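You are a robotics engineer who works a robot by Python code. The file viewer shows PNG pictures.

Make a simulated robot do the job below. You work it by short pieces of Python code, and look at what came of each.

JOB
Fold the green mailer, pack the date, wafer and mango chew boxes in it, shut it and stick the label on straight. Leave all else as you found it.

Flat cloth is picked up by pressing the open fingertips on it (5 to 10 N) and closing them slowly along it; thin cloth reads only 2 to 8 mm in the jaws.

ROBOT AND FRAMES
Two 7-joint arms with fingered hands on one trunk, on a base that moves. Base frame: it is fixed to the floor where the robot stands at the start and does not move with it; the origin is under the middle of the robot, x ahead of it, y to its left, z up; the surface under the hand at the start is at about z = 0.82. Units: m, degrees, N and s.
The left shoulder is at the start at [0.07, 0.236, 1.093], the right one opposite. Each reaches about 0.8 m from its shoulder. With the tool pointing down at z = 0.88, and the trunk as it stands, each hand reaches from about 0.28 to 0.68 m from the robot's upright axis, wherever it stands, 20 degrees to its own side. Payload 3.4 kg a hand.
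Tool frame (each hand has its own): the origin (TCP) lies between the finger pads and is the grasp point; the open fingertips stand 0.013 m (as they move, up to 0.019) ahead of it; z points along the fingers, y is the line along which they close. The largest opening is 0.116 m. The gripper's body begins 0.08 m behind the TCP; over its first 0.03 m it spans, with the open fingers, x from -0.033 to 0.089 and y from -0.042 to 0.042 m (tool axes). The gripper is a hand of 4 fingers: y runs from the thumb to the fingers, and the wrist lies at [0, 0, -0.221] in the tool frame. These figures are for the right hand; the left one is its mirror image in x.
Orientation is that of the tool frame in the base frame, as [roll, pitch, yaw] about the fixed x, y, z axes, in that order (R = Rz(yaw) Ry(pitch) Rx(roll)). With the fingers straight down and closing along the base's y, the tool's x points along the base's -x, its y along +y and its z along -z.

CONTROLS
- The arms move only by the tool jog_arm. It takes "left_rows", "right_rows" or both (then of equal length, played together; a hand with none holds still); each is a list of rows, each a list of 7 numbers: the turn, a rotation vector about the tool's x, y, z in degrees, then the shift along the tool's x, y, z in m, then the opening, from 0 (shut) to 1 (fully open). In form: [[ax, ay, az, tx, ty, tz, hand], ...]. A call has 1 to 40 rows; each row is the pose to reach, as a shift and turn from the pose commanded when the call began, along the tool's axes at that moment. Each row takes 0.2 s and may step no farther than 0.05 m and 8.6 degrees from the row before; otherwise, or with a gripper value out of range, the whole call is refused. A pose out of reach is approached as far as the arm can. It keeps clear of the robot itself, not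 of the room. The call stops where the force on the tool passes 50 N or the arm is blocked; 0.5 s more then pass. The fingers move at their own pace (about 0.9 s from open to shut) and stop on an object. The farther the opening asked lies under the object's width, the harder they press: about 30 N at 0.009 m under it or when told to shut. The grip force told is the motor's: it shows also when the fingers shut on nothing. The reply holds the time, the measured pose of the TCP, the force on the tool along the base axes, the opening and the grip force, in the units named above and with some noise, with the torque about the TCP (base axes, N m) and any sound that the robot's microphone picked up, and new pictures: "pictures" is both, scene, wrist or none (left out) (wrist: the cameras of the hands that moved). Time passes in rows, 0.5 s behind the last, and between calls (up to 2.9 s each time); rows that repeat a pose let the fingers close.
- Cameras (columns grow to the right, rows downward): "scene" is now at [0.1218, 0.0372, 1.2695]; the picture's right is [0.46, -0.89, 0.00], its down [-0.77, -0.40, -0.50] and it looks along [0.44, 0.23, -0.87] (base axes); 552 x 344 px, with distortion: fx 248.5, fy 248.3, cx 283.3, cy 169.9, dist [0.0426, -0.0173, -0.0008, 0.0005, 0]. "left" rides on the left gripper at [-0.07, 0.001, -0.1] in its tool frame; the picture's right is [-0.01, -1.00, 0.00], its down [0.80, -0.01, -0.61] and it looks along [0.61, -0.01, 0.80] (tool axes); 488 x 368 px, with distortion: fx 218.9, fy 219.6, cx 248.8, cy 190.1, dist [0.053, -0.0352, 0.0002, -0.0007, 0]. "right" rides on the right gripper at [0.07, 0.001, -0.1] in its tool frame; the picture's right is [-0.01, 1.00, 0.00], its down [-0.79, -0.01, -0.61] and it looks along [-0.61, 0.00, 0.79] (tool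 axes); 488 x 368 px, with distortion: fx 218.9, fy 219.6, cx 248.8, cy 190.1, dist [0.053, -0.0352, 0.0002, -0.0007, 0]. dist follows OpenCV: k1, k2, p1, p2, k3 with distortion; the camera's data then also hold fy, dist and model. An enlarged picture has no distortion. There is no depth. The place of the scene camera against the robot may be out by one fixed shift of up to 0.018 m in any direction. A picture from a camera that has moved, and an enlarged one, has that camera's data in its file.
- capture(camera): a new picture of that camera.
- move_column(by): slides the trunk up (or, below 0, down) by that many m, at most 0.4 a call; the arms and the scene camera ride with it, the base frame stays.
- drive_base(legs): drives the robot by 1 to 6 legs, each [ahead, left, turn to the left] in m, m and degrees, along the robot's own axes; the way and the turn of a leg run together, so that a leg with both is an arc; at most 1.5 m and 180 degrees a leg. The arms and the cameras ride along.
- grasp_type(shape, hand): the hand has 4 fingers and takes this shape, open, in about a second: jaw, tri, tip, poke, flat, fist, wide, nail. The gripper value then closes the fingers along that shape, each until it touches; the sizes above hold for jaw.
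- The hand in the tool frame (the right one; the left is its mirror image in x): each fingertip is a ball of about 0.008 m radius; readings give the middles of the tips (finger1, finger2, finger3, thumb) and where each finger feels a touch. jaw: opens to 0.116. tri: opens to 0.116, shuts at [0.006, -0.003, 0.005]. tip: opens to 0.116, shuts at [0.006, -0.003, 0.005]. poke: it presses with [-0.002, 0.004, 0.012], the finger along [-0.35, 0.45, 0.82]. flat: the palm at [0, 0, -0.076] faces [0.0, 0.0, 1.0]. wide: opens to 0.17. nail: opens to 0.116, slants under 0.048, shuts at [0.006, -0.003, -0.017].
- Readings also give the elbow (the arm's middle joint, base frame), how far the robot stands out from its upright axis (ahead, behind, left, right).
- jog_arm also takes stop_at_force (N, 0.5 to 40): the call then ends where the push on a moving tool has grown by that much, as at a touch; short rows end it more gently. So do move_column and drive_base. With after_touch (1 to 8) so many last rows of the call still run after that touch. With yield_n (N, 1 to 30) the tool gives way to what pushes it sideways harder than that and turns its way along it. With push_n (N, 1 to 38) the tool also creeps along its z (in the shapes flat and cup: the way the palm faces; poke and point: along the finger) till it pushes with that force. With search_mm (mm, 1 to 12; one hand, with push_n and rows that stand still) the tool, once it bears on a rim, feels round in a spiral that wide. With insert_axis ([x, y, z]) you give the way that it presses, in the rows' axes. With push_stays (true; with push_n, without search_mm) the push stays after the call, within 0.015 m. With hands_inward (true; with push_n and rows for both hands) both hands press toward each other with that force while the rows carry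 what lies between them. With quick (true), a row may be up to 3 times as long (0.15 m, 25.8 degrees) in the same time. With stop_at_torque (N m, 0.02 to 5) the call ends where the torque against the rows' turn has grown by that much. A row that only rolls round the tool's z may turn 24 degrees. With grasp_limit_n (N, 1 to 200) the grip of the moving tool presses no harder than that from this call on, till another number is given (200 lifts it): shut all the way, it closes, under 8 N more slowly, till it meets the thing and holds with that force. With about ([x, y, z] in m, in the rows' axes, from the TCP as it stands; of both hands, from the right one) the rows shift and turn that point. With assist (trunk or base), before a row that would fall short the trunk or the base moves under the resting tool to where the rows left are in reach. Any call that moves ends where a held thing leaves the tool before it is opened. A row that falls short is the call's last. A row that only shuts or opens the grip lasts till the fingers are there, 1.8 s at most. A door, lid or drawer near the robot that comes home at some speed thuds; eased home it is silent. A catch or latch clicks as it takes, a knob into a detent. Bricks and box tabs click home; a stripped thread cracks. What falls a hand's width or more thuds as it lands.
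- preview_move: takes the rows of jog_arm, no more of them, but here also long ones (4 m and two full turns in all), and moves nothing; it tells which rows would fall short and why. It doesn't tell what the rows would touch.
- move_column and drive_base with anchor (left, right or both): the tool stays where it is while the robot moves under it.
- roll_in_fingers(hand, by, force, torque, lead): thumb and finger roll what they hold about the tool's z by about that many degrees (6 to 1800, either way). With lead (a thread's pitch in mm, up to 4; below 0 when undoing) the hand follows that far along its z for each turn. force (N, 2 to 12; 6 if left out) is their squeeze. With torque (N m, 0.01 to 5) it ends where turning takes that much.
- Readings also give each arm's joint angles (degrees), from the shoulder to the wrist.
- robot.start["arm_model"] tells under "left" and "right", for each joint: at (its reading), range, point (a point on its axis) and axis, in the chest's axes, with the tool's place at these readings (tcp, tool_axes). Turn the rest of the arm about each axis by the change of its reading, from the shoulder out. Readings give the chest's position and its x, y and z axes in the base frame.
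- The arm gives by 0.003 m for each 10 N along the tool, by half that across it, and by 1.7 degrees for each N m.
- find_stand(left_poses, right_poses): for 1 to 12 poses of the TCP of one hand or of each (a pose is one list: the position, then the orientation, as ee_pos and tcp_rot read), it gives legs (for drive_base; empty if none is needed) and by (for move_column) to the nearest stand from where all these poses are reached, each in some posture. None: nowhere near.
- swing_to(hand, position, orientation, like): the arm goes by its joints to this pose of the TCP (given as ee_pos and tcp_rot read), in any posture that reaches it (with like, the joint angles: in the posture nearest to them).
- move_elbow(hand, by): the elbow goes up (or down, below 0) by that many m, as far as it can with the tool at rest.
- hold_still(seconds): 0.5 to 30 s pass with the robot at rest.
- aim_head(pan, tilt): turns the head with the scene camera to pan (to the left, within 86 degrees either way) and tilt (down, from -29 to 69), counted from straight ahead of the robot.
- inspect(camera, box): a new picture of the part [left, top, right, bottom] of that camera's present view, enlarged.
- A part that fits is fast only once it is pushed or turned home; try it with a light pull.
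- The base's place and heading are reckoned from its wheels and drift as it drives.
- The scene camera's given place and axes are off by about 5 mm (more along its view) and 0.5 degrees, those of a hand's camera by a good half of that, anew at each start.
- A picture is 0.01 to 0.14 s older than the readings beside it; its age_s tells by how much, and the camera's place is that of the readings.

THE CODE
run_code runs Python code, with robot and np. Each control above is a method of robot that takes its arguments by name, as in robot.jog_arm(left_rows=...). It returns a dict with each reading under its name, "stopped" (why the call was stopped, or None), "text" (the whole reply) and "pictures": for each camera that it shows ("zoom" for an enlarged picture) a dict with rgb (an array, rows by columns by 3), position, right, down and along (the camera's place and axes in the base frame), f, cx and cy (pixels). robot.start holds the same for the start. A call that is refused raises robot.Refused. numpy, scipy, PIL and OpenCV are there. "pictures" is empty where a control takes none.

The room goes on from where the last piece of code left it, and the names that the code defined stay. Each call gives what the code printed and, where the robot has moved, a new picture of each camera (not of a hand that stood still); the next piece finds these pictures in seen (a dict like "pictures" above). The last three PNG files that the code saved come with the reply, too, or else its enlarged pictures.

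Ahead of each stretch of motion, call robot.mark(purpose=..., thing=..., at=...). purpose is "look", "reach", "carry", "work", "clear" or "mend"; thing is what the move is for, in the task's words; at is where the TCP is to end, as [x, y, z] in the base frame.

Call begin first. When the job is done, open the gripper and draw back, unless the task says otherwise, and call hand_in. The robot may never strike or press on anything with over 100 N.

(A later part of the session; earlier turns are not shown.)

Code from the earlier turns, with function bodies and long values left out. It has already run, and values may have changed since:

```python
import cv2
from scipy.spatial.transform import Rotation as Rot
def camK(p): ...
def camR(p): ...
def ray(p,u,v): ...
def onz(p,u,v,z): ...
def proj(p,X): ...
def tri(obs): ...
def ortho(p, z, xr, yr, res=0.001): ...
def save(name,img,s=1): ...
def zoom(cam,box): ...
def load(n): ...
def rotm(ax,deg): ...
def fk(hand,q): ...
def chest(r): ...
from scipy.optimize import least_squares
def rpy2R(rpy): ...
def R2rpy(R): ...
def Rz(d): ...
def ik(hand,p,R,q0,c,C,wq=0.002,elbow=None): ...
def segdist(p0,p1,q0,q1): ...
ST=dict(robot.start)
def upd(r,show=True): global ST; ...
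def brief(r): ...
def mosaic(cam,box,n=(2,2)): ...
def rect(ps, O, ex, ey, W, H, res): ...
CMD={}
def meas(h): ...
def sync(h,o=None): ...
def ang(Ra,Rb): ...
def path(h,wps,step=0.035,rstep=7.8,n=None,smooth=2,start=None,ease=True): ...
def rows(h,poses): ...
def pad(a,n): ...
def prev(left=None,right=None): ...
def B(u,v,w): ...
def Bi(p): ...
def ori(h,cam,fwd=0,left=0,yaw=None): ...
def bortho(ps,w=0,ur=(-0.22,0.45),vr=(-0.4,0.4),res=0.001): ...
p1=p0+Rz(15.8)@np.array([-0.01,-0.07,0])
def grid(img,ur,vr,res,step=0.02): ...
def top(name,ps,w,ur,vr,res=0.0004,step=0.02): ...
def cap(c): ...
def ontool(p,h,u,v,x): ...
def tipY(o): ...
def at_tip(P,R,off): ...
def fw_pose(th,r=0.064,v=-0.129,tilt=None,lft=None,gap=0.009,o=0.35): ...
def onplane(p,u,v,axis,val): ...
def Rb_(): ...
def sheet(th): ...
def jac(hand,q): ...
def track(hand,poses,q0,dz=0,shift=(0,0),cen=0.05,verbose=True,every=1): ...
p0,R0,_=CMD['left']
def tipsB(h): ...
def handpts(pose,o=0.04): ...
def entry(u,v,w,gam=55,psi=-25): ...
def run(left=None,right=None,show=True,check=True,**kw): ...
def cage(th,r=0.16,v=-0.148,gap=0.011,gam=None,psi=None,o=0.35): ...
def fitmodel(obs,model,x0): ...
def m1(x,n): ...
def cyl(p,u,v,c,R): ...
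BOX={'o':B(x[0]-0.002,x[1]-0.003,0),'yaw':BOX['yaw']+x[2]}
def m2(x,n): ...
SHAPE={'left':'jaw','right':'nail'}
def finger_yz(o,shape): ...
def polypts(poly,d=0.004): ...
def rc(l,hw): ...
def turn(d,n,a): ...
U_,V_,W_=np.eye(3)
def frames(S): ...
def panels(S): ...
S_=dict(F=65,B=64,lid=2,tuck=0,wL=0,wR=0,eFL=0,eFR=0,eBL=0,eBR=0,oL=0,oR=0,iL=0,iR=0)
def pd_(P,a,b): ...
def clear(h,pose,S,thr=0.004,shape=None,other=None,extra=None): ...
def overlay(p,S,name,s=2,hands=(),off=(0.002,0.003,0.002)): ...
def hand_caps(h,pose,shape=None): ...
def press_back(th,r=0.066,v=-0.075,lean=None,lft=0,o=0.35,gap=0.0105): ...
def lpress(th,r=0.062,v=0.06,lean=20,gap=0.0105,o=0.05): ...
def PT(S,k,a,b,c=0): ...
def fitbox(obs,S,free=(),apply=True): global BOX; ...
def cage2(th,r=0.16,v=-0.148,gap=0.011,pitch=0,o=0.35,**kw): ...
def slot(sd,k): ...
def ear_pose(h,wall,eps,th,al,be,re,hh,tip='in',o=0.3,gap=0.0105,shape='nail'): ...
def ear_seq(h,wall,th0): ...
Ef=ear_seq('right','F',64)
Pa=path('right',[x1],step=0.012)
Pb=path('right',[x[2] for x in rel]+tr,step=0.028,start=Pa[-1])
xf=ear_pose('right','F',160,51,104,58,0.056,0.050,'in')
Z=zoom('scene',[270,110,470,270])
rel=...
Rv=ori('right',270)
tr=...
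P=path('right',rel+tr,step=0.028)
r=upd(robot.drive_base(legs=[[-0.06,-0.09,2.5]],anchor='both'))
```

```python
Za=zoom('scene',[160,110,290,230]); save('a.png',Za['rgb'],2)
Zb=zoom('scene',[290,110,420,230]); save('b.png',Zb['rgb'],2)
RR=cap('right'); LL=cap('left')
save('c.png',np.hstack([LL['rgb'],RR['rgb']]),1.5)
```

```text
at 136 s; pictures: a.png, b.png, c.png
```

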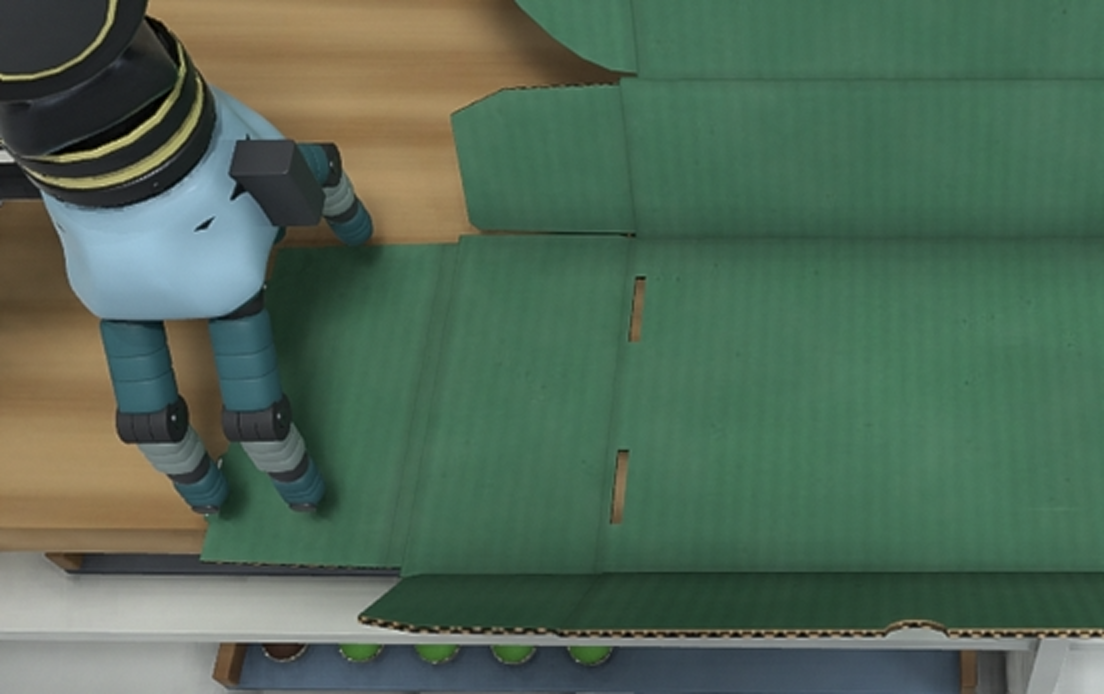

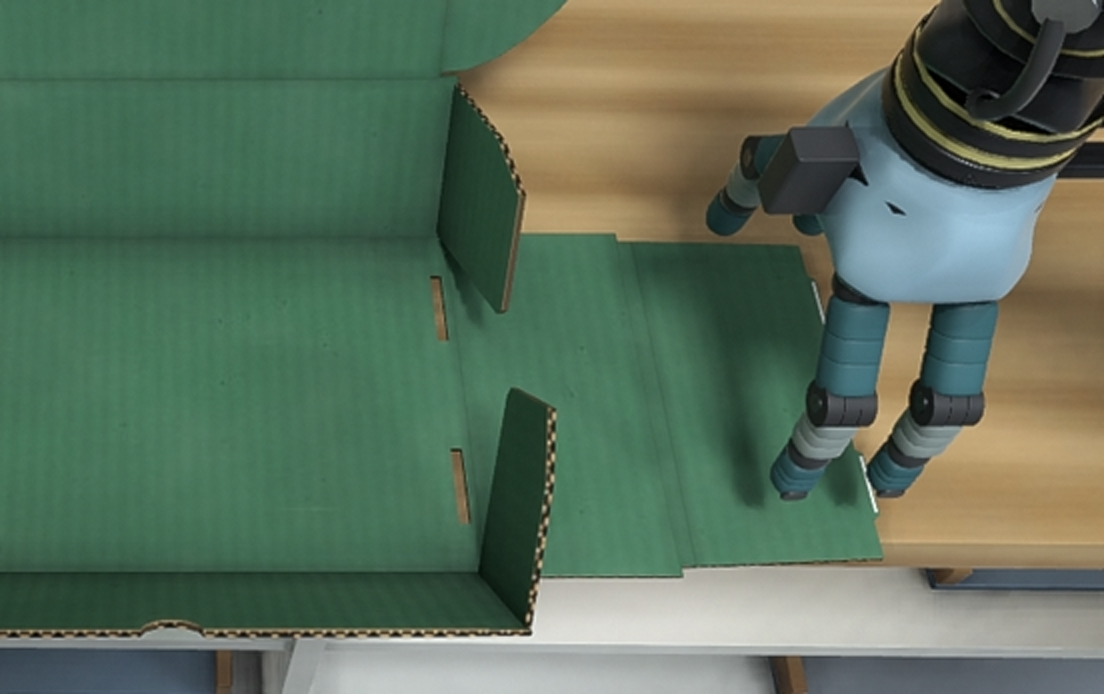

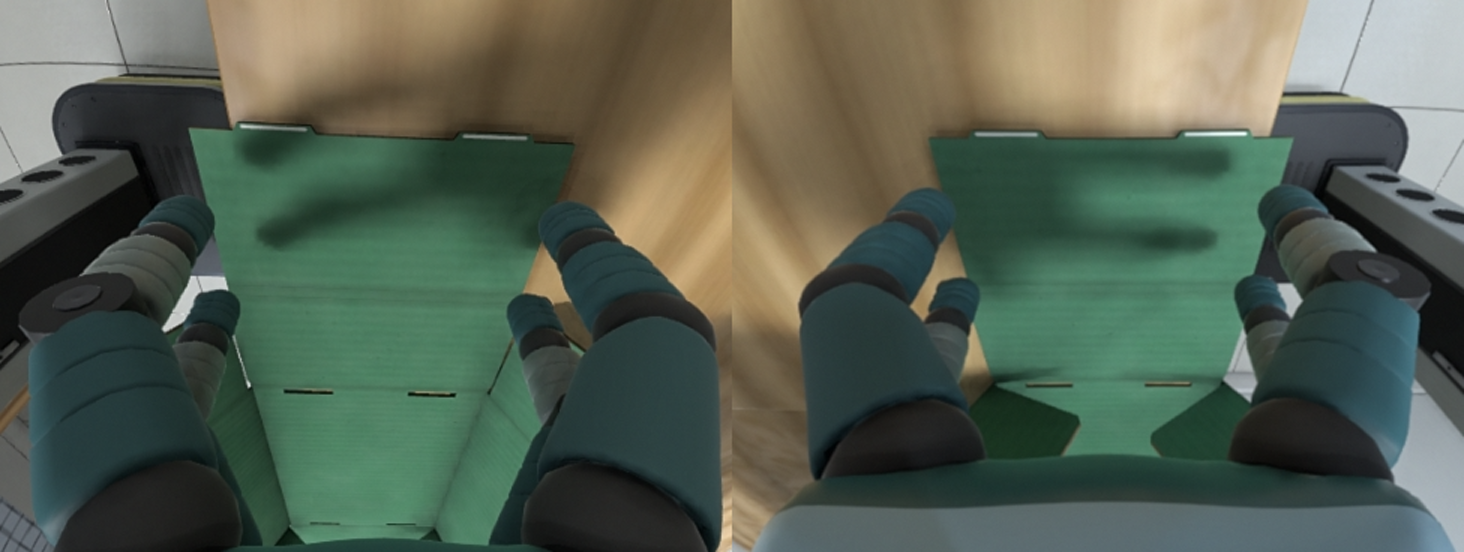

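```python
CAL={'scene':np.zeros(6),'left':np.zeros(6),'right':np.zeros(6)}
def corr(p,x):
    q=dict(p); R=camR(p); R2=R@Rot.from_rotvec(np.radians(x[3:])).as_matrix()
    q['position']=np.array(p['position'])+R@x[:3]; q['right'],q['down'],q['along']=R2.T; return q
t=0.0015
OB=[('scene',Za,slot('L',0),641,277,2),('scene',Za,slot('L',1),634,341,2),('scene',Za,slot('L',2),623,450,2),('scene',Za,slot('L',3),616,523,2),
('scene',Zb,slot('R',0),435,277,2),('scene',Zb,slot('R',1),443,340,2),('scene',Zb,slot('R',2),456,449,2),('scene',Zb,slot('R',3),465,523,2),
('scene',Zb,('iR',0.076,0.077,t),799,245,2),('scene',Zb,('iR',0.076,-0.077,t),882,557,2),('scene',Za,('iL',0.076,-0.077,t),200,560,2),
('scene',Za,('B',0.077,0.127,t),620,79,2),('scene',Zb,('B',0.077,-0.127,t),458,76,2),('scene',Za,('F',0.077,0.012,0),885,633,2),('scene',Za,('F',0.077,-0.012,0),947,633,2),
('scene',Zb,('eBR',0.077,0.005,0),503,312,2),('scene',Zb,('eBR',0.077,0.061,0),522,191,2),('scene',Zb,('eFR',0.077,0.061,0),553,408,2),
('left',LL,('iL',0.076,-0.077,0),190,128,1.5),('left',LL,('iL',0.076,0.077,0),574,143,1.5),('left',LL,slot('L',3),284,391,1.5),('left',LL,slot('L',2),332,392,1.5),('left',LL,slot('L',1),408,394,1.5),('left',LL,slot('L',0),455,396,1.5),
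('left',LL,slot('R',3),310,523,1.5),('left',LL,slot('R',0),415,524,1.5),
('right',RR,('iR',0.076,0.077,0),930-732,138,1.5),('right',RR,('iR',0.076,-0.077,0),1293-732,138,1.5),('right',RR,slot('R',0),1026-732,385,1.5),('right',RR,slot('R',1),1072-732,385,1.5),('right',RR,slot('R',2),1145-732,384,1.5),('right',RR,slot('R',3),1190-732,384,1.5)]
free=('B','F','eBR','eFR')
def f(x):
    S2=dict(S_,**dict(zip(free,x[3:7]))); cal={'scene':x[7:13],'left':x[13:19],'right':x[19:25]}
    res=[(proj(corr(p,cal[c]),B(*(Rz(x[2])@PT(S2,*q)+[x[0],x[1],0])))[0]-((np.array([u,v])+0.5)/s-0.5))/1.0 for c,p,q,u,v,s in OB]
    pri=[x[7:10]/0.007,x[10:13]/0.5,x[13:16]/0.003,x[16:19]/0.35,x[19:22]/0.003,x[22:25]/0.35]
    return np.concatenate(res+pri)
s=least_squares(f,np.r_[0,0,0,[S_[k] for k in free],np.zeros(18)],x_scale='jac'); x=s.x
print(x[:7]); print(x[7:].reshape(3,6)); print(s.fun[:-18].round(1))
```

```text
[ 0.0034  0.0034 -0.7436 60.6977 53.2343 80.3536 82.4957]
[[-0.0015 -0.0045  0.0019 -0.4182  0.207   0.679 ]
 [-0.0008 -0.0034  0.0035  0.2127  0.0808 -0.2837]
 [ 0.0001  0.0014 -0.0032 -0.0458  0.0629  0.0008]]
[-0.8 -0.2 -0.4 -0.7 -0.4 -0.2 -0.5 -0.7  0.8 -0.5  0.5 -0.6  0.5 -0.   0.3 -1.  -0.2 -0.6  0.5  1.  -0.1  0.  -0.4  2.1  0.2  3.1 -1.2 -0.8  1.5 -0.8  0.2
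 -0.5 -0.3 -1.2 -0.2  1.7 -0.7 -0.   0.   0.7  0.7 -0.2  0.1 -0.4  0.2 -0.6 -0.3 -1.   0.3  0.4  0.2  0.6 -0.4 -0.2  0.   0.2  0.4  0.  -0.1 -0.3  0.2  0.2
  0.1  0.2]
at 136 s; pictures: none, as the robot has not moved
```

```python
CAL={'scene':x[7:13].copy(),'left':x[13:19].copy(),'right':x[19:25].copy()}
BOX={'o':B(x[0],x[1],0),'yaw':float(BOX['yaw']+x[2])}; S_.update(dict(zip(free,x[3:7]))); S_['F']=54.5; print(BOX)
OFF=np.zeros(3)
def zoom(cam,box): return corr(robot.inspect(camera=cam, box=[int(b) for b in box])['pictures']['zoom'],CAL[cam])
def cap(c): return corr(robot.capture(camera=c)['pictures'][c],CAL[c])
_ov=overlay
def overlay(p,S,name,s=2,hands=()): _ov(p,S,name,s,hands,off=(0,0,0))
def ear_pose(h,wall,eps,th,al,be,re,hh,tip='in',o=0.3,gap=0.0105,shape='nail',up=False):
    sv=1 if h=='left' else -1; sg=-1 if wall=='F' else 1
    eh,n=turn(sg*U_,W_,th); eo=sv*V_; O=np.array([sg*0.081,sv*0.127,0.002])
    d,m=turn(eo,n,eps); a,am=turn(eo,n,al); b=np.radians(be)
    z=-(a*np.cos(b)+eh*np.sin(b)); cam=a*np.sin(b)-eh*np.cos(b); k=(1 if h=='right' else -1)*(-1 if up else 1)
    x=cam*k; y=np.cross(z,x); R=Rb_()@np.array([x,y,z]).T
    sy=-np.sign(y@am); sx=k*{'in':-1,'out':1,'mid':0}[tip]
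    t=finger_yz(o,shape)[2]
    return (at_tip(B(*(O+re*d+hh*eh-gap*m)),R,[sx*0.019,sy*t[0],t[1]]),R,o)
def ear_seq(h,wall,th0,up=False):
    T=[(0,0,25,35,0.066,0.034,'out',0.018),(5,8,27,37,0.065,0.035,'out',0.0105),(25,20,36,42,0.064,0.036,'out',0.0105),(48,17,50,47,0.066,0.035,'out',0.0105),(70,12,62,50,0.043,0.058,'in',0.0105),
       (92,8,76,52,0.050,0.055,'in',0.0105),(112,4,88,54,0.056,0.052,'in',0.0105),(130,0,97,55,0.058,0.050,'in',0.0105),(145,-3,102,55,0.057,0.050,'in',0.0105),(158,-4,103,55,0.056,0.050,'in',0.0105)]
    Rl=[(135,0,96,54,0.056,0.052,'in',0.0105),(110,4,84,54,0.056,0.054,'in',0.0105),(86,5,72,54,0.054,0.062,'in',0.0105)]
    return [[(e,th0+dt,ear_pose(h,wall,e,th0+dt,al,be,re,hh,tip,gap=g,up=up)) for e,dt,al,be,re,hh,tip,g in TT] for TT in (T,Rl)]
Rv=ori('right',270)
r=run(right=path('right',[(B(0.004,-0.254,0.018),Rv,0.9)],step=0.015),show=False)
r=run(right=[CMD['right']]*5,push_n=20,push_stays=True); print(tipsB('right'))
SHAPE['left']='nail'
Eb,Ebr=ear_seq('left','B',61); Ef,Efr=ear_seq('left','F',54.5,up=True)
oth=hand_caps('right',CMD['right'])
for e,t,x_ in Eb: print(e,t,Bi(x_[0]).round(3),clear('left',x_,dict(S_,B=t,eBL=e),other=oth))
for e,t,x_ in Ef: print(e,t,Bi(x_[0]).round(3),clear('left',x_,dict(S_,F=t,eFL=e,eBL=80),other=oth))
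Pa=path('left',[(B(0.06,0.258,0.055),ori('left',-262,left=-25),0.45),ear_pose('left','B',0,61,15,32,0.112,0.05,'out',gap=0.02,o=0.33),Eb[0][2]],step=0.025)
for x_ in Pa: print(Bi(x_[0]).round(3),clear('left',x_,S_))
Pb=path('left',[x_[2] for x_ in Eb[1:]],step=0.018,start=Pa[-1])
r=prev(left=Pa+Pb)
```

```text
{'o': array([0.3375, 0.01  , 0.82  ]), 'yaw': 17.869960275432437}
t=138.9 stopped=None
 left: p=[0.2568, 0.2518, 0.8706] rpy=[-179.8, 0.2, -70.6] F=[-0.4, -0.1, -0.7] M=[0.03, -0.03, 0.02] open=0.1051 grip=0.1 q=[64.9, 60.6, -81.1, 112.2, 73.4, -82.4, -127.5] elb=[-0.01, 0.3877, 1.1379]
 right: p=[0.4198, -0.2313, 0.8337] rpy=[-179.9, -0.1, -72.1] F=[0.2, -3.4, 21.5] M=[-0.24, -0.03, 0.02] open=0.1033 grip=0.0 q=[81.7, 61.0, -106.9, 108.0, -102.1, 68.4, 50.4] elb=[0.2923, -0.4795, 1.1722]
 left_mean force: [-0.14, 0.25, 0.2]
 right_mean force: [1.2, -1.16, 13.12]
 right_still pressing with: 20
 right_touch: [[0.0177, 0.065, 0.0108], [-0.0194, 0.0631, 0.0118], [-0.0192, -0.06, 0.0108], [0.0181, -0.0653, 0.0114]]
 right joints allow a turn about the tool's z of: [120.0, -220.0]
  err right [ 0.  -0.5  6.4] 0.0
[[-0.0569 -0.2733  0.0099]
 [-0.0568 -0.2363  0.009 ]
 [ 0.0639 -0.2361  0.0102]
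 [ 0.0641 -0.2736  0.0094]]
0 61 [0.107 0.161 0.034] 
5 69 [0.091 0.161 0.042] thtip/eBL:1.0
25 81 [0.066 0.156 0.044] thtip/eBL:1.0
48 78 [0.051 0.145 0.045] thtip/eBL:1.2 f3tip/eBL:2.3
70 73 [0.042 0.133 0.049] f3tip/eBL:1.1
92 69 [0.035 0.114 0.052] f3tip/eBL:1.2
112 65 [0.036 0.093 0.054] f3tip/eBL:1.0
130 61 [0.046 0.074 0.051] f3tip/eBL:1.2
145 58 [0.059 0.062 0.047] f3tip/eBL:1.1
158 57 [0.069 0.055 0.041] f3tip/eBL:1.0
0 54.5 [-0.11   0.161  0.031] 
5 62.5 [-0.095  0.161  0.04 ] f3tip/eFL:1.0
25 74.5 [-0.07   0.156  0.046] f3tip/eFL:1.0
48 71.5 [-0.057  0.145  0.048] f3tip/eFL:1.2 thtip/eFL:2.3
70 66.5 [-0.047  0.133  0.053] thtip/eFL:1.1
92 62.5 [-0.041  0.114  0.057] thtip/eFL:1.2
112 58.5 [-0.042  0.093  0.059] thtip/eFL:1.0
130 54.5 [-0.052  0.074  0.055] thtip/eFL:1.2
145 51.5 [-0.064  0.062  0.049] thtip/eFL:1.1
158 50.5 [-0.073  0.055  0.042] thtip/eFL:1.0
[0.006 0.255 0.051] 
[0.023 0.256 0.052] 
[0.041 0.257 0.054] 
[0.059 0.258 0.055] 
[0.069 0.249 0.054] 
[0.079 0.24  0.054] 
[0.088 0.231 0.053] 
[0.098 0.222 0.052] 
[0.108 0.212 0.052] 
[0.109 0.194 0.046] 
[0.108 0.172 0.038] 
[0.107 0.161 0.034] 
27 rows: every row is in reach
left fingertips at the last pose, as now bent (base frame): [[0.398, 0.021, 0.848], [0.431, 0.039, 0.851], [0.374, 0.144, 0.865], [0.34, 0.127, 0.863]]
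at 139 s; pictures: scene, right
```

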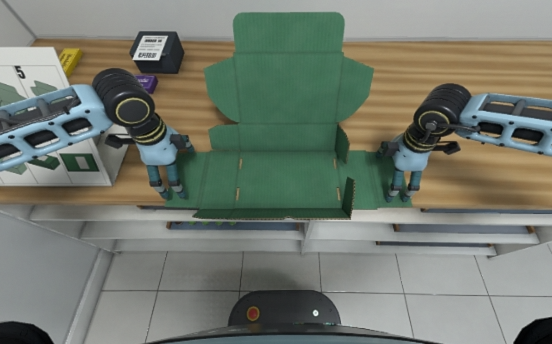

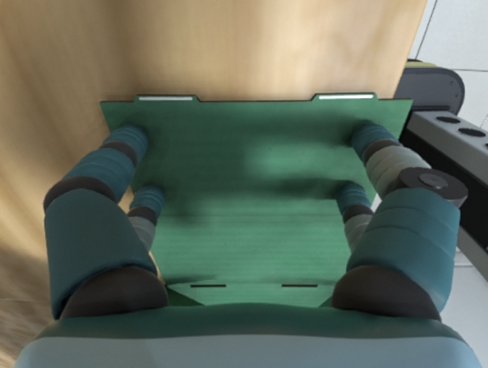

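```python
Sx=cap('scene'); print('card BR',Bi(onz(Sx,111,185,0.825)),'card top',Bi(onz(Sx,46,48,1.087)))
o=track('left',(Pa+Pb)[::4],ST['left_joint angles'])
robot.mark(purpose='reach', thing='green mailer: back left ear', at=Pa[-1][0].tolist())
r=upd(robot.grasp_type(shape='nail',hand='left'),False)
r=run(left=Pa)
```

```text
card BR [-0.0207  0.4329  0.005 ] card top [0.1273 0.4413 0.267 ]
0 [  66.   61.  -82.  109.   77.  -79. -130.] err 0 0 elbow [-0.22  0.47  0.32] wrist [0.01 0.27 0.27]
1 [  55.   56.  -65.   83.  101.  -74. -151.] err 0 0 elbow [-0.21  0.46  0.29] wrist [0.08 0.36 0.25]
2 [  47.   36.  -44.   52.  107.  -86. -153.] err 0 0 elbow [-0.18  0.39  0.24] wrist [0.12 0.39 0.18]
3 [  40.   41.  -46.   76.   99.  -68. -133.] err 0 0 elbow [-0.21  0.41  0.23] wrist [0.08 0.32 0.19]
4 [ 34.  55. -53. 112.  64. -52. -86.] err 0 0 elbow [-0.25  0.46  0.25] wrist [-0.02  0.25  0.22]
5 [ 42.  41. -59. 114.  48. -81. -46.] err 0 0 elbow [-0.2   0.41  0.23] wrist [-0.03  0.16  0.26]
6 [ 66.  21. -80.  89.  61. -93. -17.] err 0 0 elbow [-0.12  0.32  0.28] wrist [0.03 0.05 0.27]
t=143.7 stopped=None
 left: p=[0.3905, 0.195, 0.8556] rpy=[146.8, -37.1, -22.8] F=[-0.7, 0.9, -0.4] M=[0.0, -0.03, -0.02] open=0.0329 grip=0.1 q=[54.4, 44.2, -69.6, 70.5, 117.5, -62.0, -137.0] elb=[0.0389, 0.3502, 1.0853]
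 right: p=[0.4196, -0.2311, 0.8341] rpy=[179.9, 0.1, -71.9] F=[1.8, -2.4, 19.8] M=[-0.01, 0.26, 0.03] open=0.1057 grip=0.0 q=[81.9, 61.1, -106.7, 108.1, -101.7, 68.7, 50.2] elb=[0.2903, -0.4819, 1.1698]
 right_still pressing with: 20
 right_touch: [[0.0189, 0.0605, 0.0113], [-0.0177, 0.065, 0.0115], [-0.0192, -0.0602, 0.0106], [0.0183, -0.0639, 0.0117]]
 left joints allow a turn about the tool's z of: [30.0, -330.0]
  err left [ 0.9 -1.4  1.7] 0.3
at 144 s; pictures: scene, left
```

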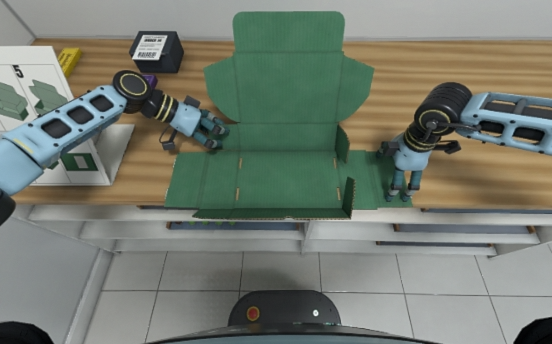

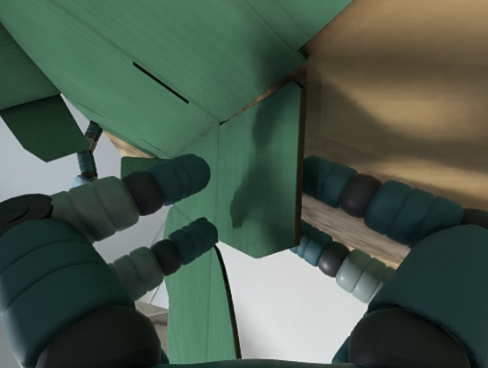

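```python
Sy=cap('scene')
a=Sx['rgb'][30:210,0:150]; b=Sy['rgb'][30:210,0:150]
save('a.png',np.hstack([a,b,np.clip(np.abs(a.astype(int)-b.astype(int))*3,0,255)]),3)
for m in (slice(165,190),slice(42,75)):
    print(cv2.phaseCorrelate(Sx['rgb'][m,0:130].mean(2).astype(np.float32),Sy['rgb'][m,0:130].mean(2).astype(np.float32)))
print(Sx['position'],Sy['position'])
# card top corner from two stands (odometry between them)
print(Bi(tri([(Sx,46,48),(corr(load('169_scene'),CAL['scene']),69,76)])[0]))
```

```text
((-0.5608488247339523, 0.30358861372080703), 0.6755249235365126)
((-0.42922960424048995, -0.08482090609309623), 0.965443173553718)
[ 0.0559 -0.0698  1.3795] [ 0.0566 -0.0699  1.378 ]
[0.0961 0.4065 0.2906]
at 144 s; pictures: a.png
```

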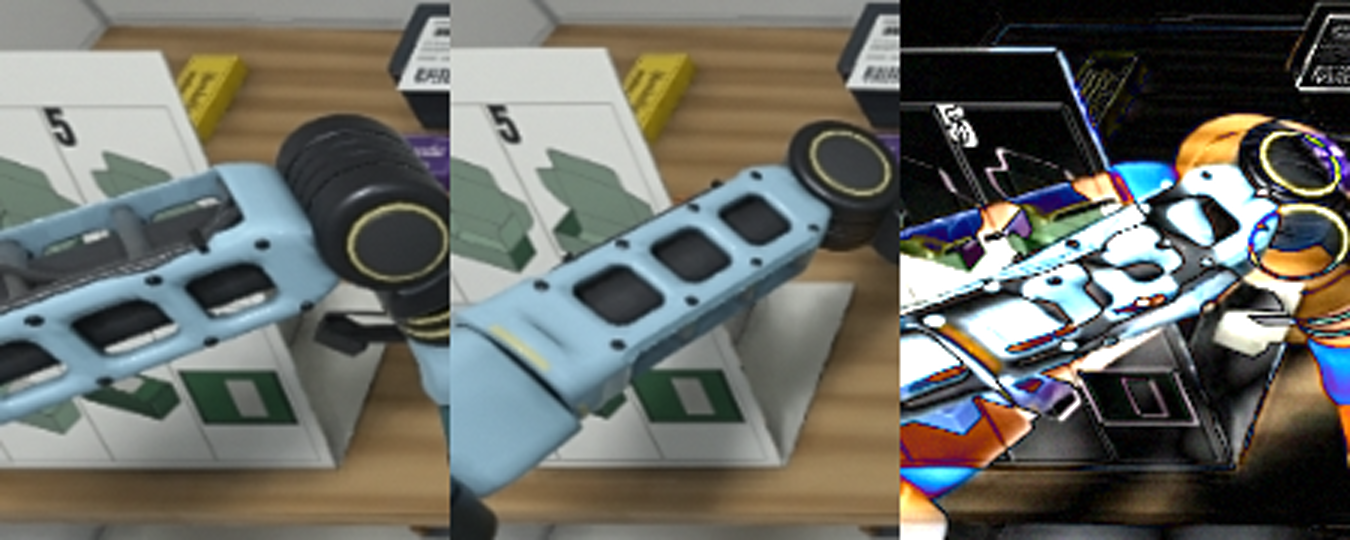

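```python
c_br=Bi(onz(Sy,110,185,0.825)); c_top=onplane(Sy,52.5,46,1,c_br[1]); print(c_br,c_top)
CARDW=(B(*c_br),B(*c_top),Rb_()[:,1].copy())
def cardpts():
    a,b,e=CARDW; return np.array([Bi(a+(b-a)*s+e*t) for s in np.linspace(0,1,32) for t in np.arange(0,0.41,0.01)])
def armclear(h,poses,q0=None,every=2):
    o=track(h,poses[::every]+[poses[-1]],ST[h+'_joint angles'] if q0 is None else q0,verbose=False); CP=cardpts(); out=[]
    for ps_,(q,e1,e2,P) in zip(poses[::every]+[poses[-1]],o):
        d=min([pd_(CP,Bi(P[3]),Bi(P[5]))-0.05,pd_(CP,Bi(P[1]),Bi(P[3]))-0.06]+[pd_(CP,a,b)-r for n,a,b,r in hand_caps(h,ps_)]); out.append(round(d*1000))
    print('card clearance',out); return min(out)
armclear('left',Pa); armclear('left',Pb)
robot.mark(purpose='work', thing='green mailer: fold in the back left ear', at=Pb[-1][0].tolist())
r=run(left=Pb)
save('a.png',cap('left')['rgb'],1.5)
tr=[(B(0.02,0.15,0.105),ori('left',-150,left=-15),0.3),(B(-0.05,0.205,0.10),ori('left',-120,left=-28),0.33),ear_pose('left','F',0,54.5,20,38,0.10,0.065,'out',gap=0.02,o=0.33,up=True),Ef[0][2]]
Pc=path('left',[x_[2] for x_ in Ebr]+tr,step=0.028)
S_['eBL']=79
for x_ in Pc[5:]: print(Bi(x_[0]).round(3),clear('left',x_,S_))
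Pd=path('left',[x_[2] for x_ in Ef[1:]],step=0.018,start=Pc[-1])
armclear('left',Pc+Pd); r=prev(left=Pc+Pd)
```

```text
[-0.0212  0.434   0.005 ] [0.1355 0.434  0.264 ]
card clearance [92, 54, 25, -4, -6, 36, 49]
card clearance [52, 99, 154, 187, 199, 190, 193, 209, 211]
t=148.2 stopped=None
 left: p=[0.3869, 0.0809, 0.8609] rpy=[-173.0, -2.8, 28.5] F=[-0.5, 0.0, 0.9] M=[-0.01, -0.03, 0.06] open=0.0339 grip=0.1 q=[66.5, 12.6, -79.7, 76.7, 61.8, -95.1, -17.9] elb=[0.1496, 0.2422, 1.0944]
 right: p=[0.4186, -0.2298, 0.8342] rpy=[179.9, 0.2, -71.8] F=[1.5, -1.2, 19.2] M=[-0.1, 0.15, 0.08] open=0.1038 grip=0.2 q=[82.0, 61.0, -106.6, 108.2, -101.6, 68.9, 50.2] elb=[0.2903, -0.4819, 1.1698]
 left_touch: [None, None, [0.0231, -0.0232, -0.0086], None]
 right_still pressing with: 20
 right_touch: [[0.0187, 0.0654, 0.0107], [-0.0185, 0.0602, 0.0108], [-0.018, -0.0644, 0.0114], [0.0193, -0.0604, 0.0115]]
 left joints allow a turn about the tool's z of: [150.0, -220.0]
  err left [ 1.1 -2.4 -0.2] 0.2
[0.033 0.126 0.071] f3tip/eBL:-0.1
[0.031 0.131 0.077] 
[0.028 0.135 0.084] 
[0.026 0.14  0.09 ] 
[0.023 0.144 0.097] 
[0.021 0.149 0.103] 
[0.008 0.159 0.104] 
[-0.008  0.172  0.103] 
[-0.024  0.185  0.102] 
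[-0.04   0.197  0.101] 
[-0.06   0.204  0.094] 
[-0.083  0.201  0.081] 
[-0.107  0.198  0.067] 
[-0.124  0.192  0.053] 
[-0.115  0.171  0.038] 
[-0.11   0.161  0.031] 
card clearance [198, 195, 197, 195, 192, 188, 175, 157, 160, 167, 146, 128, 129, 164, 186, 201, 198, 200, 203]
36 rows: every row is in reach
left fingertips at the last pose, as now bent (base frame): [[0.235, 0.009, 0.874], [0.272, 0.015, 0.877], [0.266, 0.062, 0.884], [0.229, 0.059, 0.881]]
at 148 s; pictures: scene, left, a.png
```

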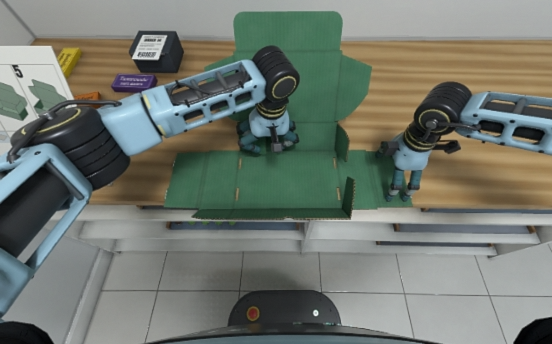

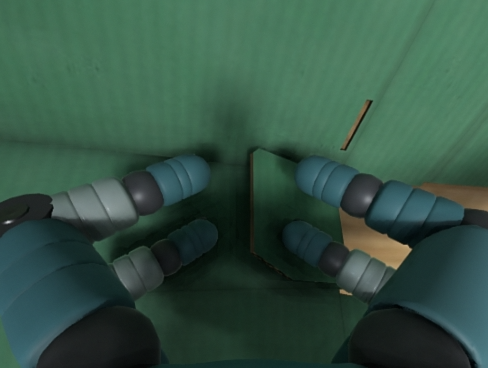

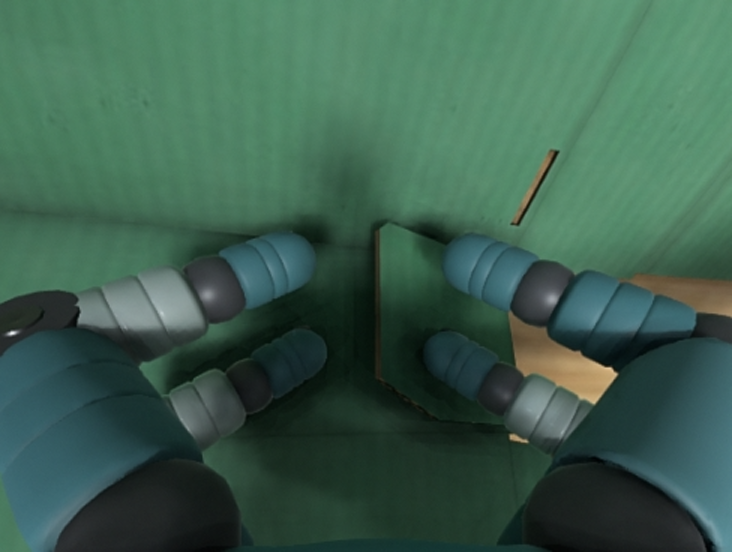

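```python
robot.mark(purpose='reach', thing='green mailer: front left ear', at=Pc[-1][0].tolist())
r=run(left=Pc)
```

```text
t=153.1 stopped=None
 left: p=[0.1814, 0.1295, 0.8504] rpy=[141.6, 31.7, 55.3] F=[-0.9, -0.3, 0.2] M=[-0.04, 0.0, 0.02] open=0.0343 grip=0.0 q=[28.6, 80.4, -68.3, 124.0, 111.4, -34.6, -30.0] elb=[-0.1208, 0.3957, 1.1443]
 right: p=[0.4183, -0.2297, 0.8347] rpy=[-179.9, 0.0, -72.0] F=[1.5, -1.7, 21.0] M=[-0.03, 0.11, -0.01] open=0.1035 grip=1.1 q=[81.7, 60.9, -106.7, 107.8, -101.8, 68.4, 50.1] elb=[0.2868, -0.479, 1.1729]
 right_still pressing with: 20
 right_touch: [[0.0194, 0.0638, 0.0116], [-0.0178, 0.061, 0.012], [-0.0177, -0.0628, 0.0119], [0.0191, -0.0607, 0.0128]]
 left joints allow a turn about the tool's z of: [140.0, -200.0]
  err left [-1.6 -0.3 -0.3] 0.2
at 153 s; pictures: scene, left
```

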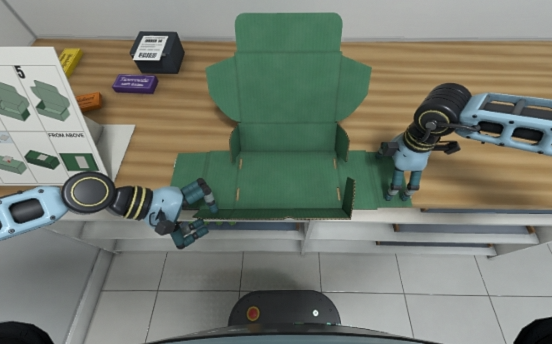

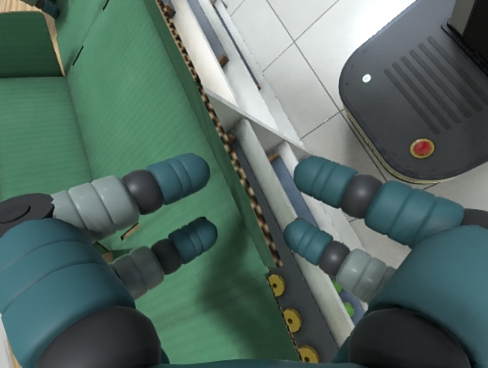

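```python
ps=[zoom('scene',b) for b in ([0,125,92,183],[25,128,117,186],[0,80,92,138],[0,40,92,98])]
a,b,e=CARDW; up=(b-a)/np.linalg.norm(b-a)
CARDIMG=rect(ps,a+up*0.30+e*0.26,-e,-up,0.28,0.31,0.0003); save('card.png',CARDIMG)
robot.mark(purpose='work', thing='green mailer: fold in the front left ear', at=Pd[-1][0].tolist())
r=run(left=Pd)
```

```text
t=156.5 stopped=None
 left: p=[0.2503, 0.0398, 0.8621] rpy=[-171.9, -3.6, 7.0] F=[-0.3, -0.1, 0.3] M=[0.02, 0.01, -0.01] open=0.0338 grip=0.1 q=[67.7, 23.7, -92.3, 114.1, 61.7, -95.6, -10.2] elb=[0.1257, 0.2871, 1.1034]
 right: p=[0.4185, -0.2297, 0.8346] rpy=[-179.9, 0.1, -72.1] F=[-0.6, 0.3, 21.6] M=[-0.08, 0.08, 0.02] open=0.1036 grip=0.5 q=[81.8, 61.0, -106.7, 108.1, -101.8, 68.5, 50.3] elb=[0.2917, -0.4852, 1.1714]
 left_touch: [None, None, None, [-0.0231, -0.0231, -0.0087]]
 right_still pressing with: 20
 right_touch: [[0.0189, 0.0636, 0.0123], [-0.0179, 0.0615, 0.0115], [-0.0178, -0.0631, 0.0122], [0.0185, -0.0614, 0.0119]]
 left joints allow a turn about the tool's z of: [170.0, -200.0]
  err left [-0.8 -0.1 -0.1] 0.3
at 157 s; pictures: scene, left, card.png
```

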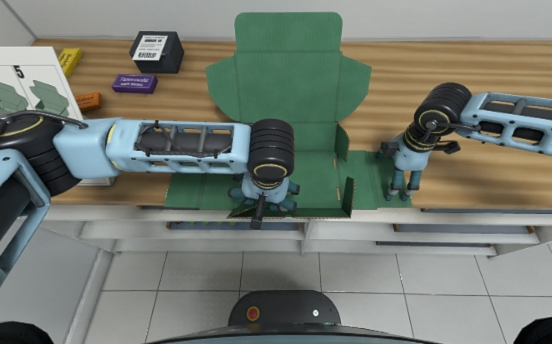

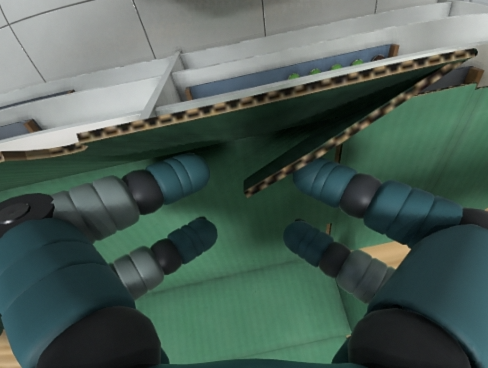

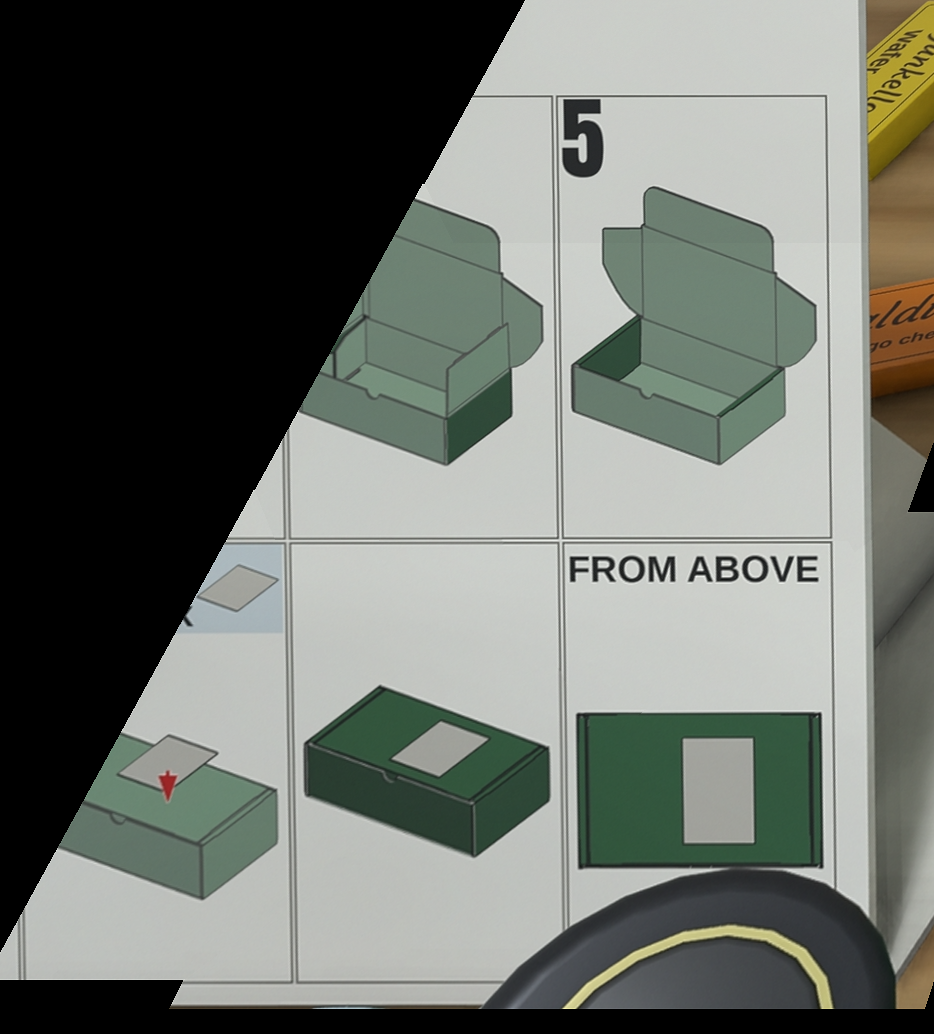

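```python
S_.update(eFL=79)
Rv=ori('left',-180)
P=path('left',[x_[2] for x_ in Efr]+[(B(-0.035,0.125,0.11),ori('left',-172,left=-8),0.3),(B(-0.005,0.04,0.105),Rv,0.6),(B(0.012,0.015,0.06),Rv,1.0)],step=0.028)
for x_ in P[4:]: print(Bi(x_[0]).round(3),clear('left',x_,S_))
robot.mark(purpose='reach', thing='green mailer: hold its base down', at=B(0.012,0.015,0.016).tolist())
r=run(left=P,show=False)
r=upd(robot.grasp_type(shape='jaw',hand='left'),False); SHAPE['left']='jaw'
r=run(left=path('left',[(B(0.012,0.015,0.016),Rv,1.0)],step=0.015),show=False)
r=run(left=[CMD['left']]*3,push_n=8,push_stays=True)
```

```text
[-0.042  0.122  0.074] thtip/eFL:-6.0 thdist/eFL:2.6
[-0.037  0.124  0.101] 
[-0.029  0.107  0.109] 
[-0.019  0.081  0.107] 
[-0.01   0.055  0.106] 
[-0.001  0.034  0.095] 
[0.008 0.021 0.072] 
[0.012 0.015 0.06 ] 
t=162.9 stopped=None
 left: p=[0.345, 0.0272, 0.8333] rpy=[179.9, -0.1, 17.8] F=[-0.3, 0.2, 7.4] M=[0.0, 0.02, 0.02] open=0.1159 grip=0.0 q=[65.4, 15.4, -86.8, 86.7, 66.5, -85.2, -19.0] elb=[0.1435, 0.2525, 1.0905]
 right: p=[0.4184, -0.2298, 0.8346] rpy=[180.0, 0.1, -72.1] F=[0.4, 0.8, 20.4] M=[-0.07, 0.15, -0.01] open=0.1038 grip=0.5 q=[81.7, 60.9, -106.7, 107.8, -101.7, 68.4, 50.2] elb=[0.2879, -0.4818, 1.1714]
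 left_mean force: [-0.47, 0.71, 5.27]
 left_still pressing with: 8
 left_touch: [[-0.0185, 0.0657, 0.0112], [0.0191, 0.0661, 0.0106], [0.0189, -0.0672, 0.0109], [-0.0178, -0.067, 0.0114]]
 right_mean force: [0.5, 1.06, 20.47]
 right_still pressing with: 20
 right_touch: [[0.0191, 0.0639, 0.0129], [-0.0185, 0.0617, 0.0111], [-0.0183, -0.0627, 0.0125], [0.0186, -0.0631, 0.0121]]
 left joints allow a turn about the tool's z of: [150.0, -220.0]
  err left [-0.   0.   2.2] 0.0
at 163 s; pictures: scene, left
```

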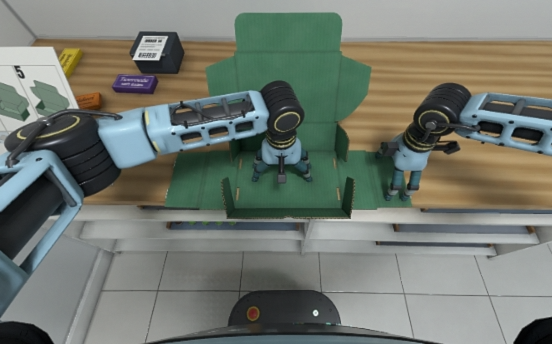

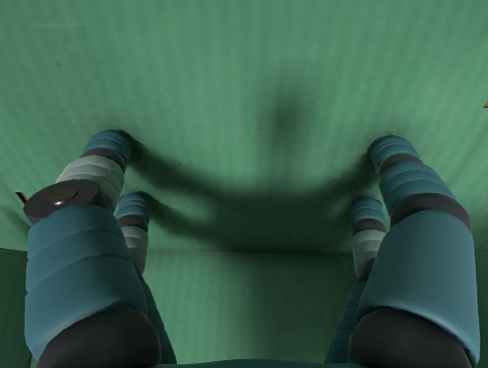

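```python
def side_cage(h,th,r=0.128,u=-0.064,gap=0.0105,gam=None,psi=None,o=0.35):
    sv=1 if h=='left' else -1; d,n=turn(sv*V_,W_,th)
    gam=np.interp(th,[0,20,60,90],[55,50,32,18]) if gam is None else gam
    psi=np.interp(th,[0,15,50,90],[0,3,28,45]) if psi is None else psi
    g=np.radians(gam); s=np.radians(psi)
    u2=np.cos(s)*U_-np.sin(s)*d; cam=np.cos(s)*d+np.sin(s)*U_
    z=np.cos(g)*u2-np.sin(g)*n; x=cam*(1 if h=='right' else -1); y=np.cross(z,x); R=Rb_()@np.array([x,y,z]).T
    sy=-np.sign(y@n); t=finger_yz(o,'nail')[2]
    return (at_tip(B(*(np.array([u+0.019*np.sin(s)*0.6,sv*0.130,0.002])+r*d-gap*n)),R,[0,sy*t[0],t[1]]),R,o)
pre=side_cage('right',0,u=-0.115,gap=-0.04)
P=path('right',[(CMD['right'][0]+[0,0,0.035],None,0.8),(B(-0.05,-0.258,0.05),ori('right',270,fwd=18),0.45),pre],step=0.025)
robot.mark(purpose='reach', thing='green mailer: right side wall', at=pre[0].tolist())
r=run(right=P,show=False)
p0,R0,_=CMD['left']; p1=p0+Rb_()@[-0.018,0,0]
robot.mark(purpose='work', thing='green mailer: draw it over the counter edge', at=p1.tolist())
r=run(left=path('left',[(p1,None,None)],step=0.006),push_n=9,push_stays=True)
ps=mosaic('right',[100,0,400,300],(2,2)); top('a.png',ps,0.003,(-0.16,0.1),(-0.32,-0.1))
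Z=zoom('scene',[150,110,430,250]); overlay(Z,S_,'b.png',2)
```

```text
Traceback (most recent call last):
  File "code81", line 14, in <module>
    r=run(right=P,show=False)
  File "code37", line 10, in run
    if 'every row is in reach' not in t: raise RuntimeError('not run: '+t.split('\n')[0])
                                         ^^^^^^^^^^^^^^^^^^^^^^^^^^^^^^^^^^^^^^^^^^^^^^^^
RuntimeError: not run: right hand would fall short: row 6, 7 (row 6: joint 4 at its end (1 is at the shoulder); short by 0.012 m and 5.0 degrees; the last pose is in reach with the trunk moved by 0.05 m; with assist the robot looks for a place from which the rows are in reach)
at 163 s; pictures: scene
```

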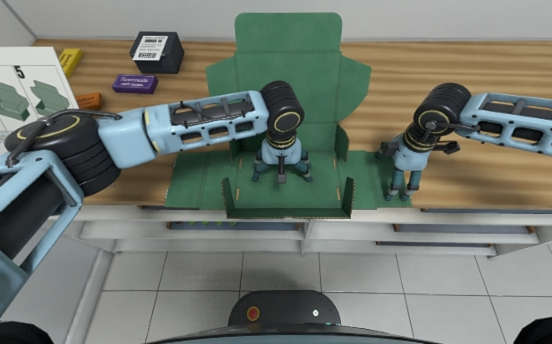

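```python
robot.mark(purpose='reach', thing='green mailer: right side wall', at=pre[0].tolist())
r=run(right=path('right',[(CMD['right'][0]+[0,0,0.035],None,0.8),(B(-0.03,-0.258,0.05),ori('right',270,fwd=10),0.55)],step=0.025),show=False)
r=upd(robot.move_column(by=0.10,anchor='both')); sync('right'); sync('left')
r=run(right=path('right',[pre],step=0.025),show=False)
p0,R0,_=CMD['left']; p1=p0+Rb_()@[-0.018,0,0]
robot.mark(purpose='work', thing='green mailer: draw it over the counter edge', at=p1.tolist())
r=run(left=[CMD['left']]*2+path('left',[(p1,None,None)],step=0.006),push_n=9,push_stays=True)
ps=mosaic('right',[100,0,400,300],(2,2)); top('a.png',ps,0.003,(-0.16,0.1),(-0.32,-0.1))
Z=zoom('scene',[150,110,430,250]); overlay(Z,S_,'b.png',2)
```

```text
t=167.3 stopped=None
 left: p=[0.3459, 0.0259, 0.8341] rpy=[-179.9, 0.0, 17.8] F=[-1.1, 0.8, 9.4] M=[0.08, -0.03, 0.02] open=0.1151 grip=0.1 q=[57.8, 10.6, -92.2, 72.9, 61.1, -73.8, -23.5] elb=[0.1347, 0.2231, 1.1553]
 right: p=[0.3876, -0.2458, 0.8676] rpy=[-170.3, 0.2, -71.9] F=[0.1, 0.1, -0.1] M=[0.01, 0.03, -0.02] open=0.0643 grip=0.1 q=[73.9, 65.5, -113.8, 116.0, -125.9, 54.9, 65.0] elb=[0.2692, -0.4972, 1.2543]
 left_still pressing with: 8
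 left_touch: [[-0.0186, 0.0654, 0.0107], [0.019, 0.0659, 0.0109], [0.019, -0.0666, 0.0111], [-0.0175, -0.0664, 0.0108]]
Traceback (most recent call last):
  File "code82", line 5, in <module>
    r=run(right=path('right',[pre],step=0.025),show=False)
  File "code37", line 10, in run
    if 'every row is in reach' not in t: raise RuntimeError('not run: '+t.split('\n')[0])
                                         ^^^^^^^^^^^^^^^^^^^^^^^^^^^^^^^^^^^^^^^^^^^^^^^^
RuntimeError: not run: right hand would fall short: row 4, 5 (row 4: joint 5 at its end (1 is at the shoulder); short by 0.014 m and 7.0 degrees; another posture of the arm reaches the last pose; with assist the robot looks for a place from which the rows are in reach)
at 167 s; pictures: scene, right
```

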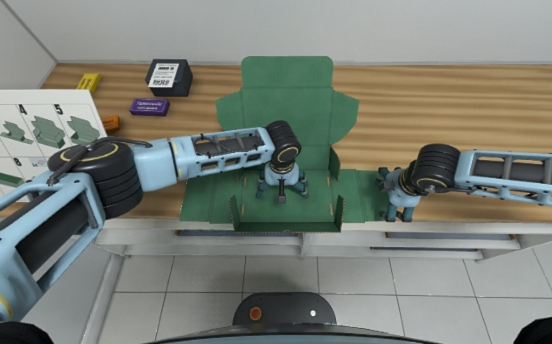

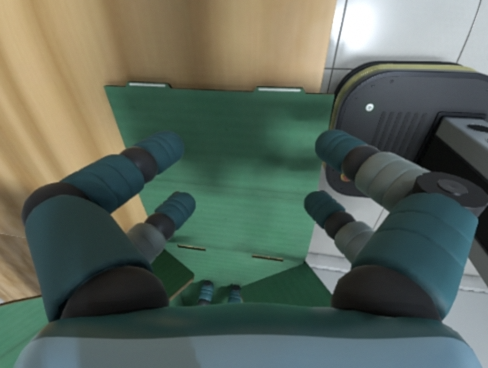

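```python
def swingsim(h,qa,qb,o=0.5,n=13,other=None):
    c,C=chest(ST)
    for s in np.linspace(0,1,n):
        q=np.array(qa)+(np.array(qb)-np.array(qa))*s; p,R,P,A=fk(h,q); ps_=(C@p+c,C@R,o)
        print(round(s,2),Bi(ps_[0]).round(3),'z',(Rb_().T@ps_[1][:,2]).round(2),clear(h,ps_,S_,thr=0.04,other=other))
qa=np.array(ST['right_joint angles'])
hov=(B(-0.11,-0.30,0.10),ori('right',270,fwd=25),0.35)
qn=track('right',[hov]*4,[50,50,-80,125,20,-50,-100],verbose=False)[-1][0]; print(qn.round())
seq1=[hov,pre]+[side_cage('right',t) for t in range(0,91,15)]
o=track('right',seq1,qn)
swingsim('right',qa,qn,other=hand_caps('left',CMD['left']))
```

```text
[  30.   94.  -81.  142.   19.  -49. -101.]
0 [  28.   95.  -79.  142.   19.  -49. -101.] err 0 0 elbow [-0.34 -0.51  0.48] wrist [-0.2 -0.3  0.3]
1 [ 21.  76. -82. 131.  -7. -55. -87.] err 0 0 elbow [-0.31 -0.49  0.4 ] wrist [-0.21 -0.26  0.23]
2 [ 23.  65. -80. 114.  -4. -49. -91.] err 0 0 elbow [-0.29 -0.47  0.35] wrist [-0.16 -0.26  0.17]
3 [  24.   62.  -81.  120.   -8.  -68. -101.] err 0 0 elbow [-0.28 -0.46  0.34] wrist [-0.17 -0.22  0.2 ]
4 [  28.   60.  -85.  125.  -13.  -78. -117.] err 0 0 elbow [-0.27 -0.45  0.34] wrist [-0.18 -0.19  0.21]
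5 [  36.   57.  -93.  128.  -13.  -85. -133.] err 0 0 elbow [-0.25 -0.44  0.34] wrist [-0.19 -0.16  0.23]
6 [  51.   49. -107.  129.   -6.  -94. -141.] err 0 0 elbow [-0.2  -0.42  0.35] wrist [-0.19 -0.13  0.25]
7 [  67.   36. -120.  128.    7. -101. -143.] err 0 0 elbow [-0.14 -0.37  0.38] wrist [-0.19 -0.09  0.26]
8 [  80.   19. -129.  123.   28. -101. -142.] err 0 0 elbow [-0.09 -0.3   0.42] wrist [-0.19 -0.05  0.26]
0.0 [-0.032 -0.259  0.05 ] z [ 0.17  0.01 -0.99] f1tip/iR:27.5 f2tip/iR:27.6 f1tip/table:30.9 f2tip/table:31.1 f2tip/sR:34.6 f1dist/iR:36.8 f2dist/iR:36.9
0.08 [-0.065 -0.21   0.052] z [ 0.08  0.24 -0.97] f1tip/table:31.4 f1tip/iR:34.1 thtip/iR:35.4 f1tip/sR:36.1 thtip/sR:36.1 f1tip/oR:37.7 thtip/oR:38.2
0.17 [-0.086 -0.167  0.069] z [ 0.04  0.45 -0.89] f3tip/eFR:-2.8 f3dist/eFR:-0.9 f2tip/eFR:16.8 f2tip/F:17.1 f3prox/eFR:24.0 f2dist/eFR:24.5 f2dist/F:24.7
0.25 [-0.093 -0.133  0.094] z [ 0.06  0.63 -0.78] thtip/eFR:-7.1 thdist/eFR:-1.5 f1tip/eFR:13.0 f1tip/F:14.0 f3dist/eFR:20.3 f3tip/eFR:20.5 f2tip/F:21.1
0.33 [-0.088 -0.111  0.122] z [ 0.14  0.74 -0.66] f1tip/eFR:13.1 f1dist/eFR:19.5 thtip/eFR:19.7 f1tip/F:21.4 thdist/eFR:22.4 f1dist/F:25.7
0.42 [-0.073 -0.104  0.146] z [ 0.26  0.79 -0.55] f1tip/eFR:27.9 f1dist/eFR:29.3
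0.5 [-0.054 -0.111  0.164] z [ 0.4   0.78 -0.49] f1dist/eFR:32.4 f1tip/eFR:32.7
0.58 [-0.036 -0.131  0.171] z [ 0.53  0.7  -0.47] f1tip/eFR:29.7 f1dist/eFR:32.6
0.67 [-0.024 -0.16   0.167] z [ 0.63  0.59 -0.51] f1tip/eFR:33.8 f1dist/eFR:37.4
0.75 [-0.024 -0.196  0.154] z [ 0.68  0.44 -0.58] 
0.83 [-0.038 -0.233  0.136] z [ 0.66  0.29 -0.69] 
0.92 [-0.067 -0.269  0.116] z [ 0.58  0.14 -0.81] 
1.0 [-0.11 -0.3   0.1 ] z [ 0.42 -0.   -0.91]
at 167 s; pictures: none, as the robot has not moved
```

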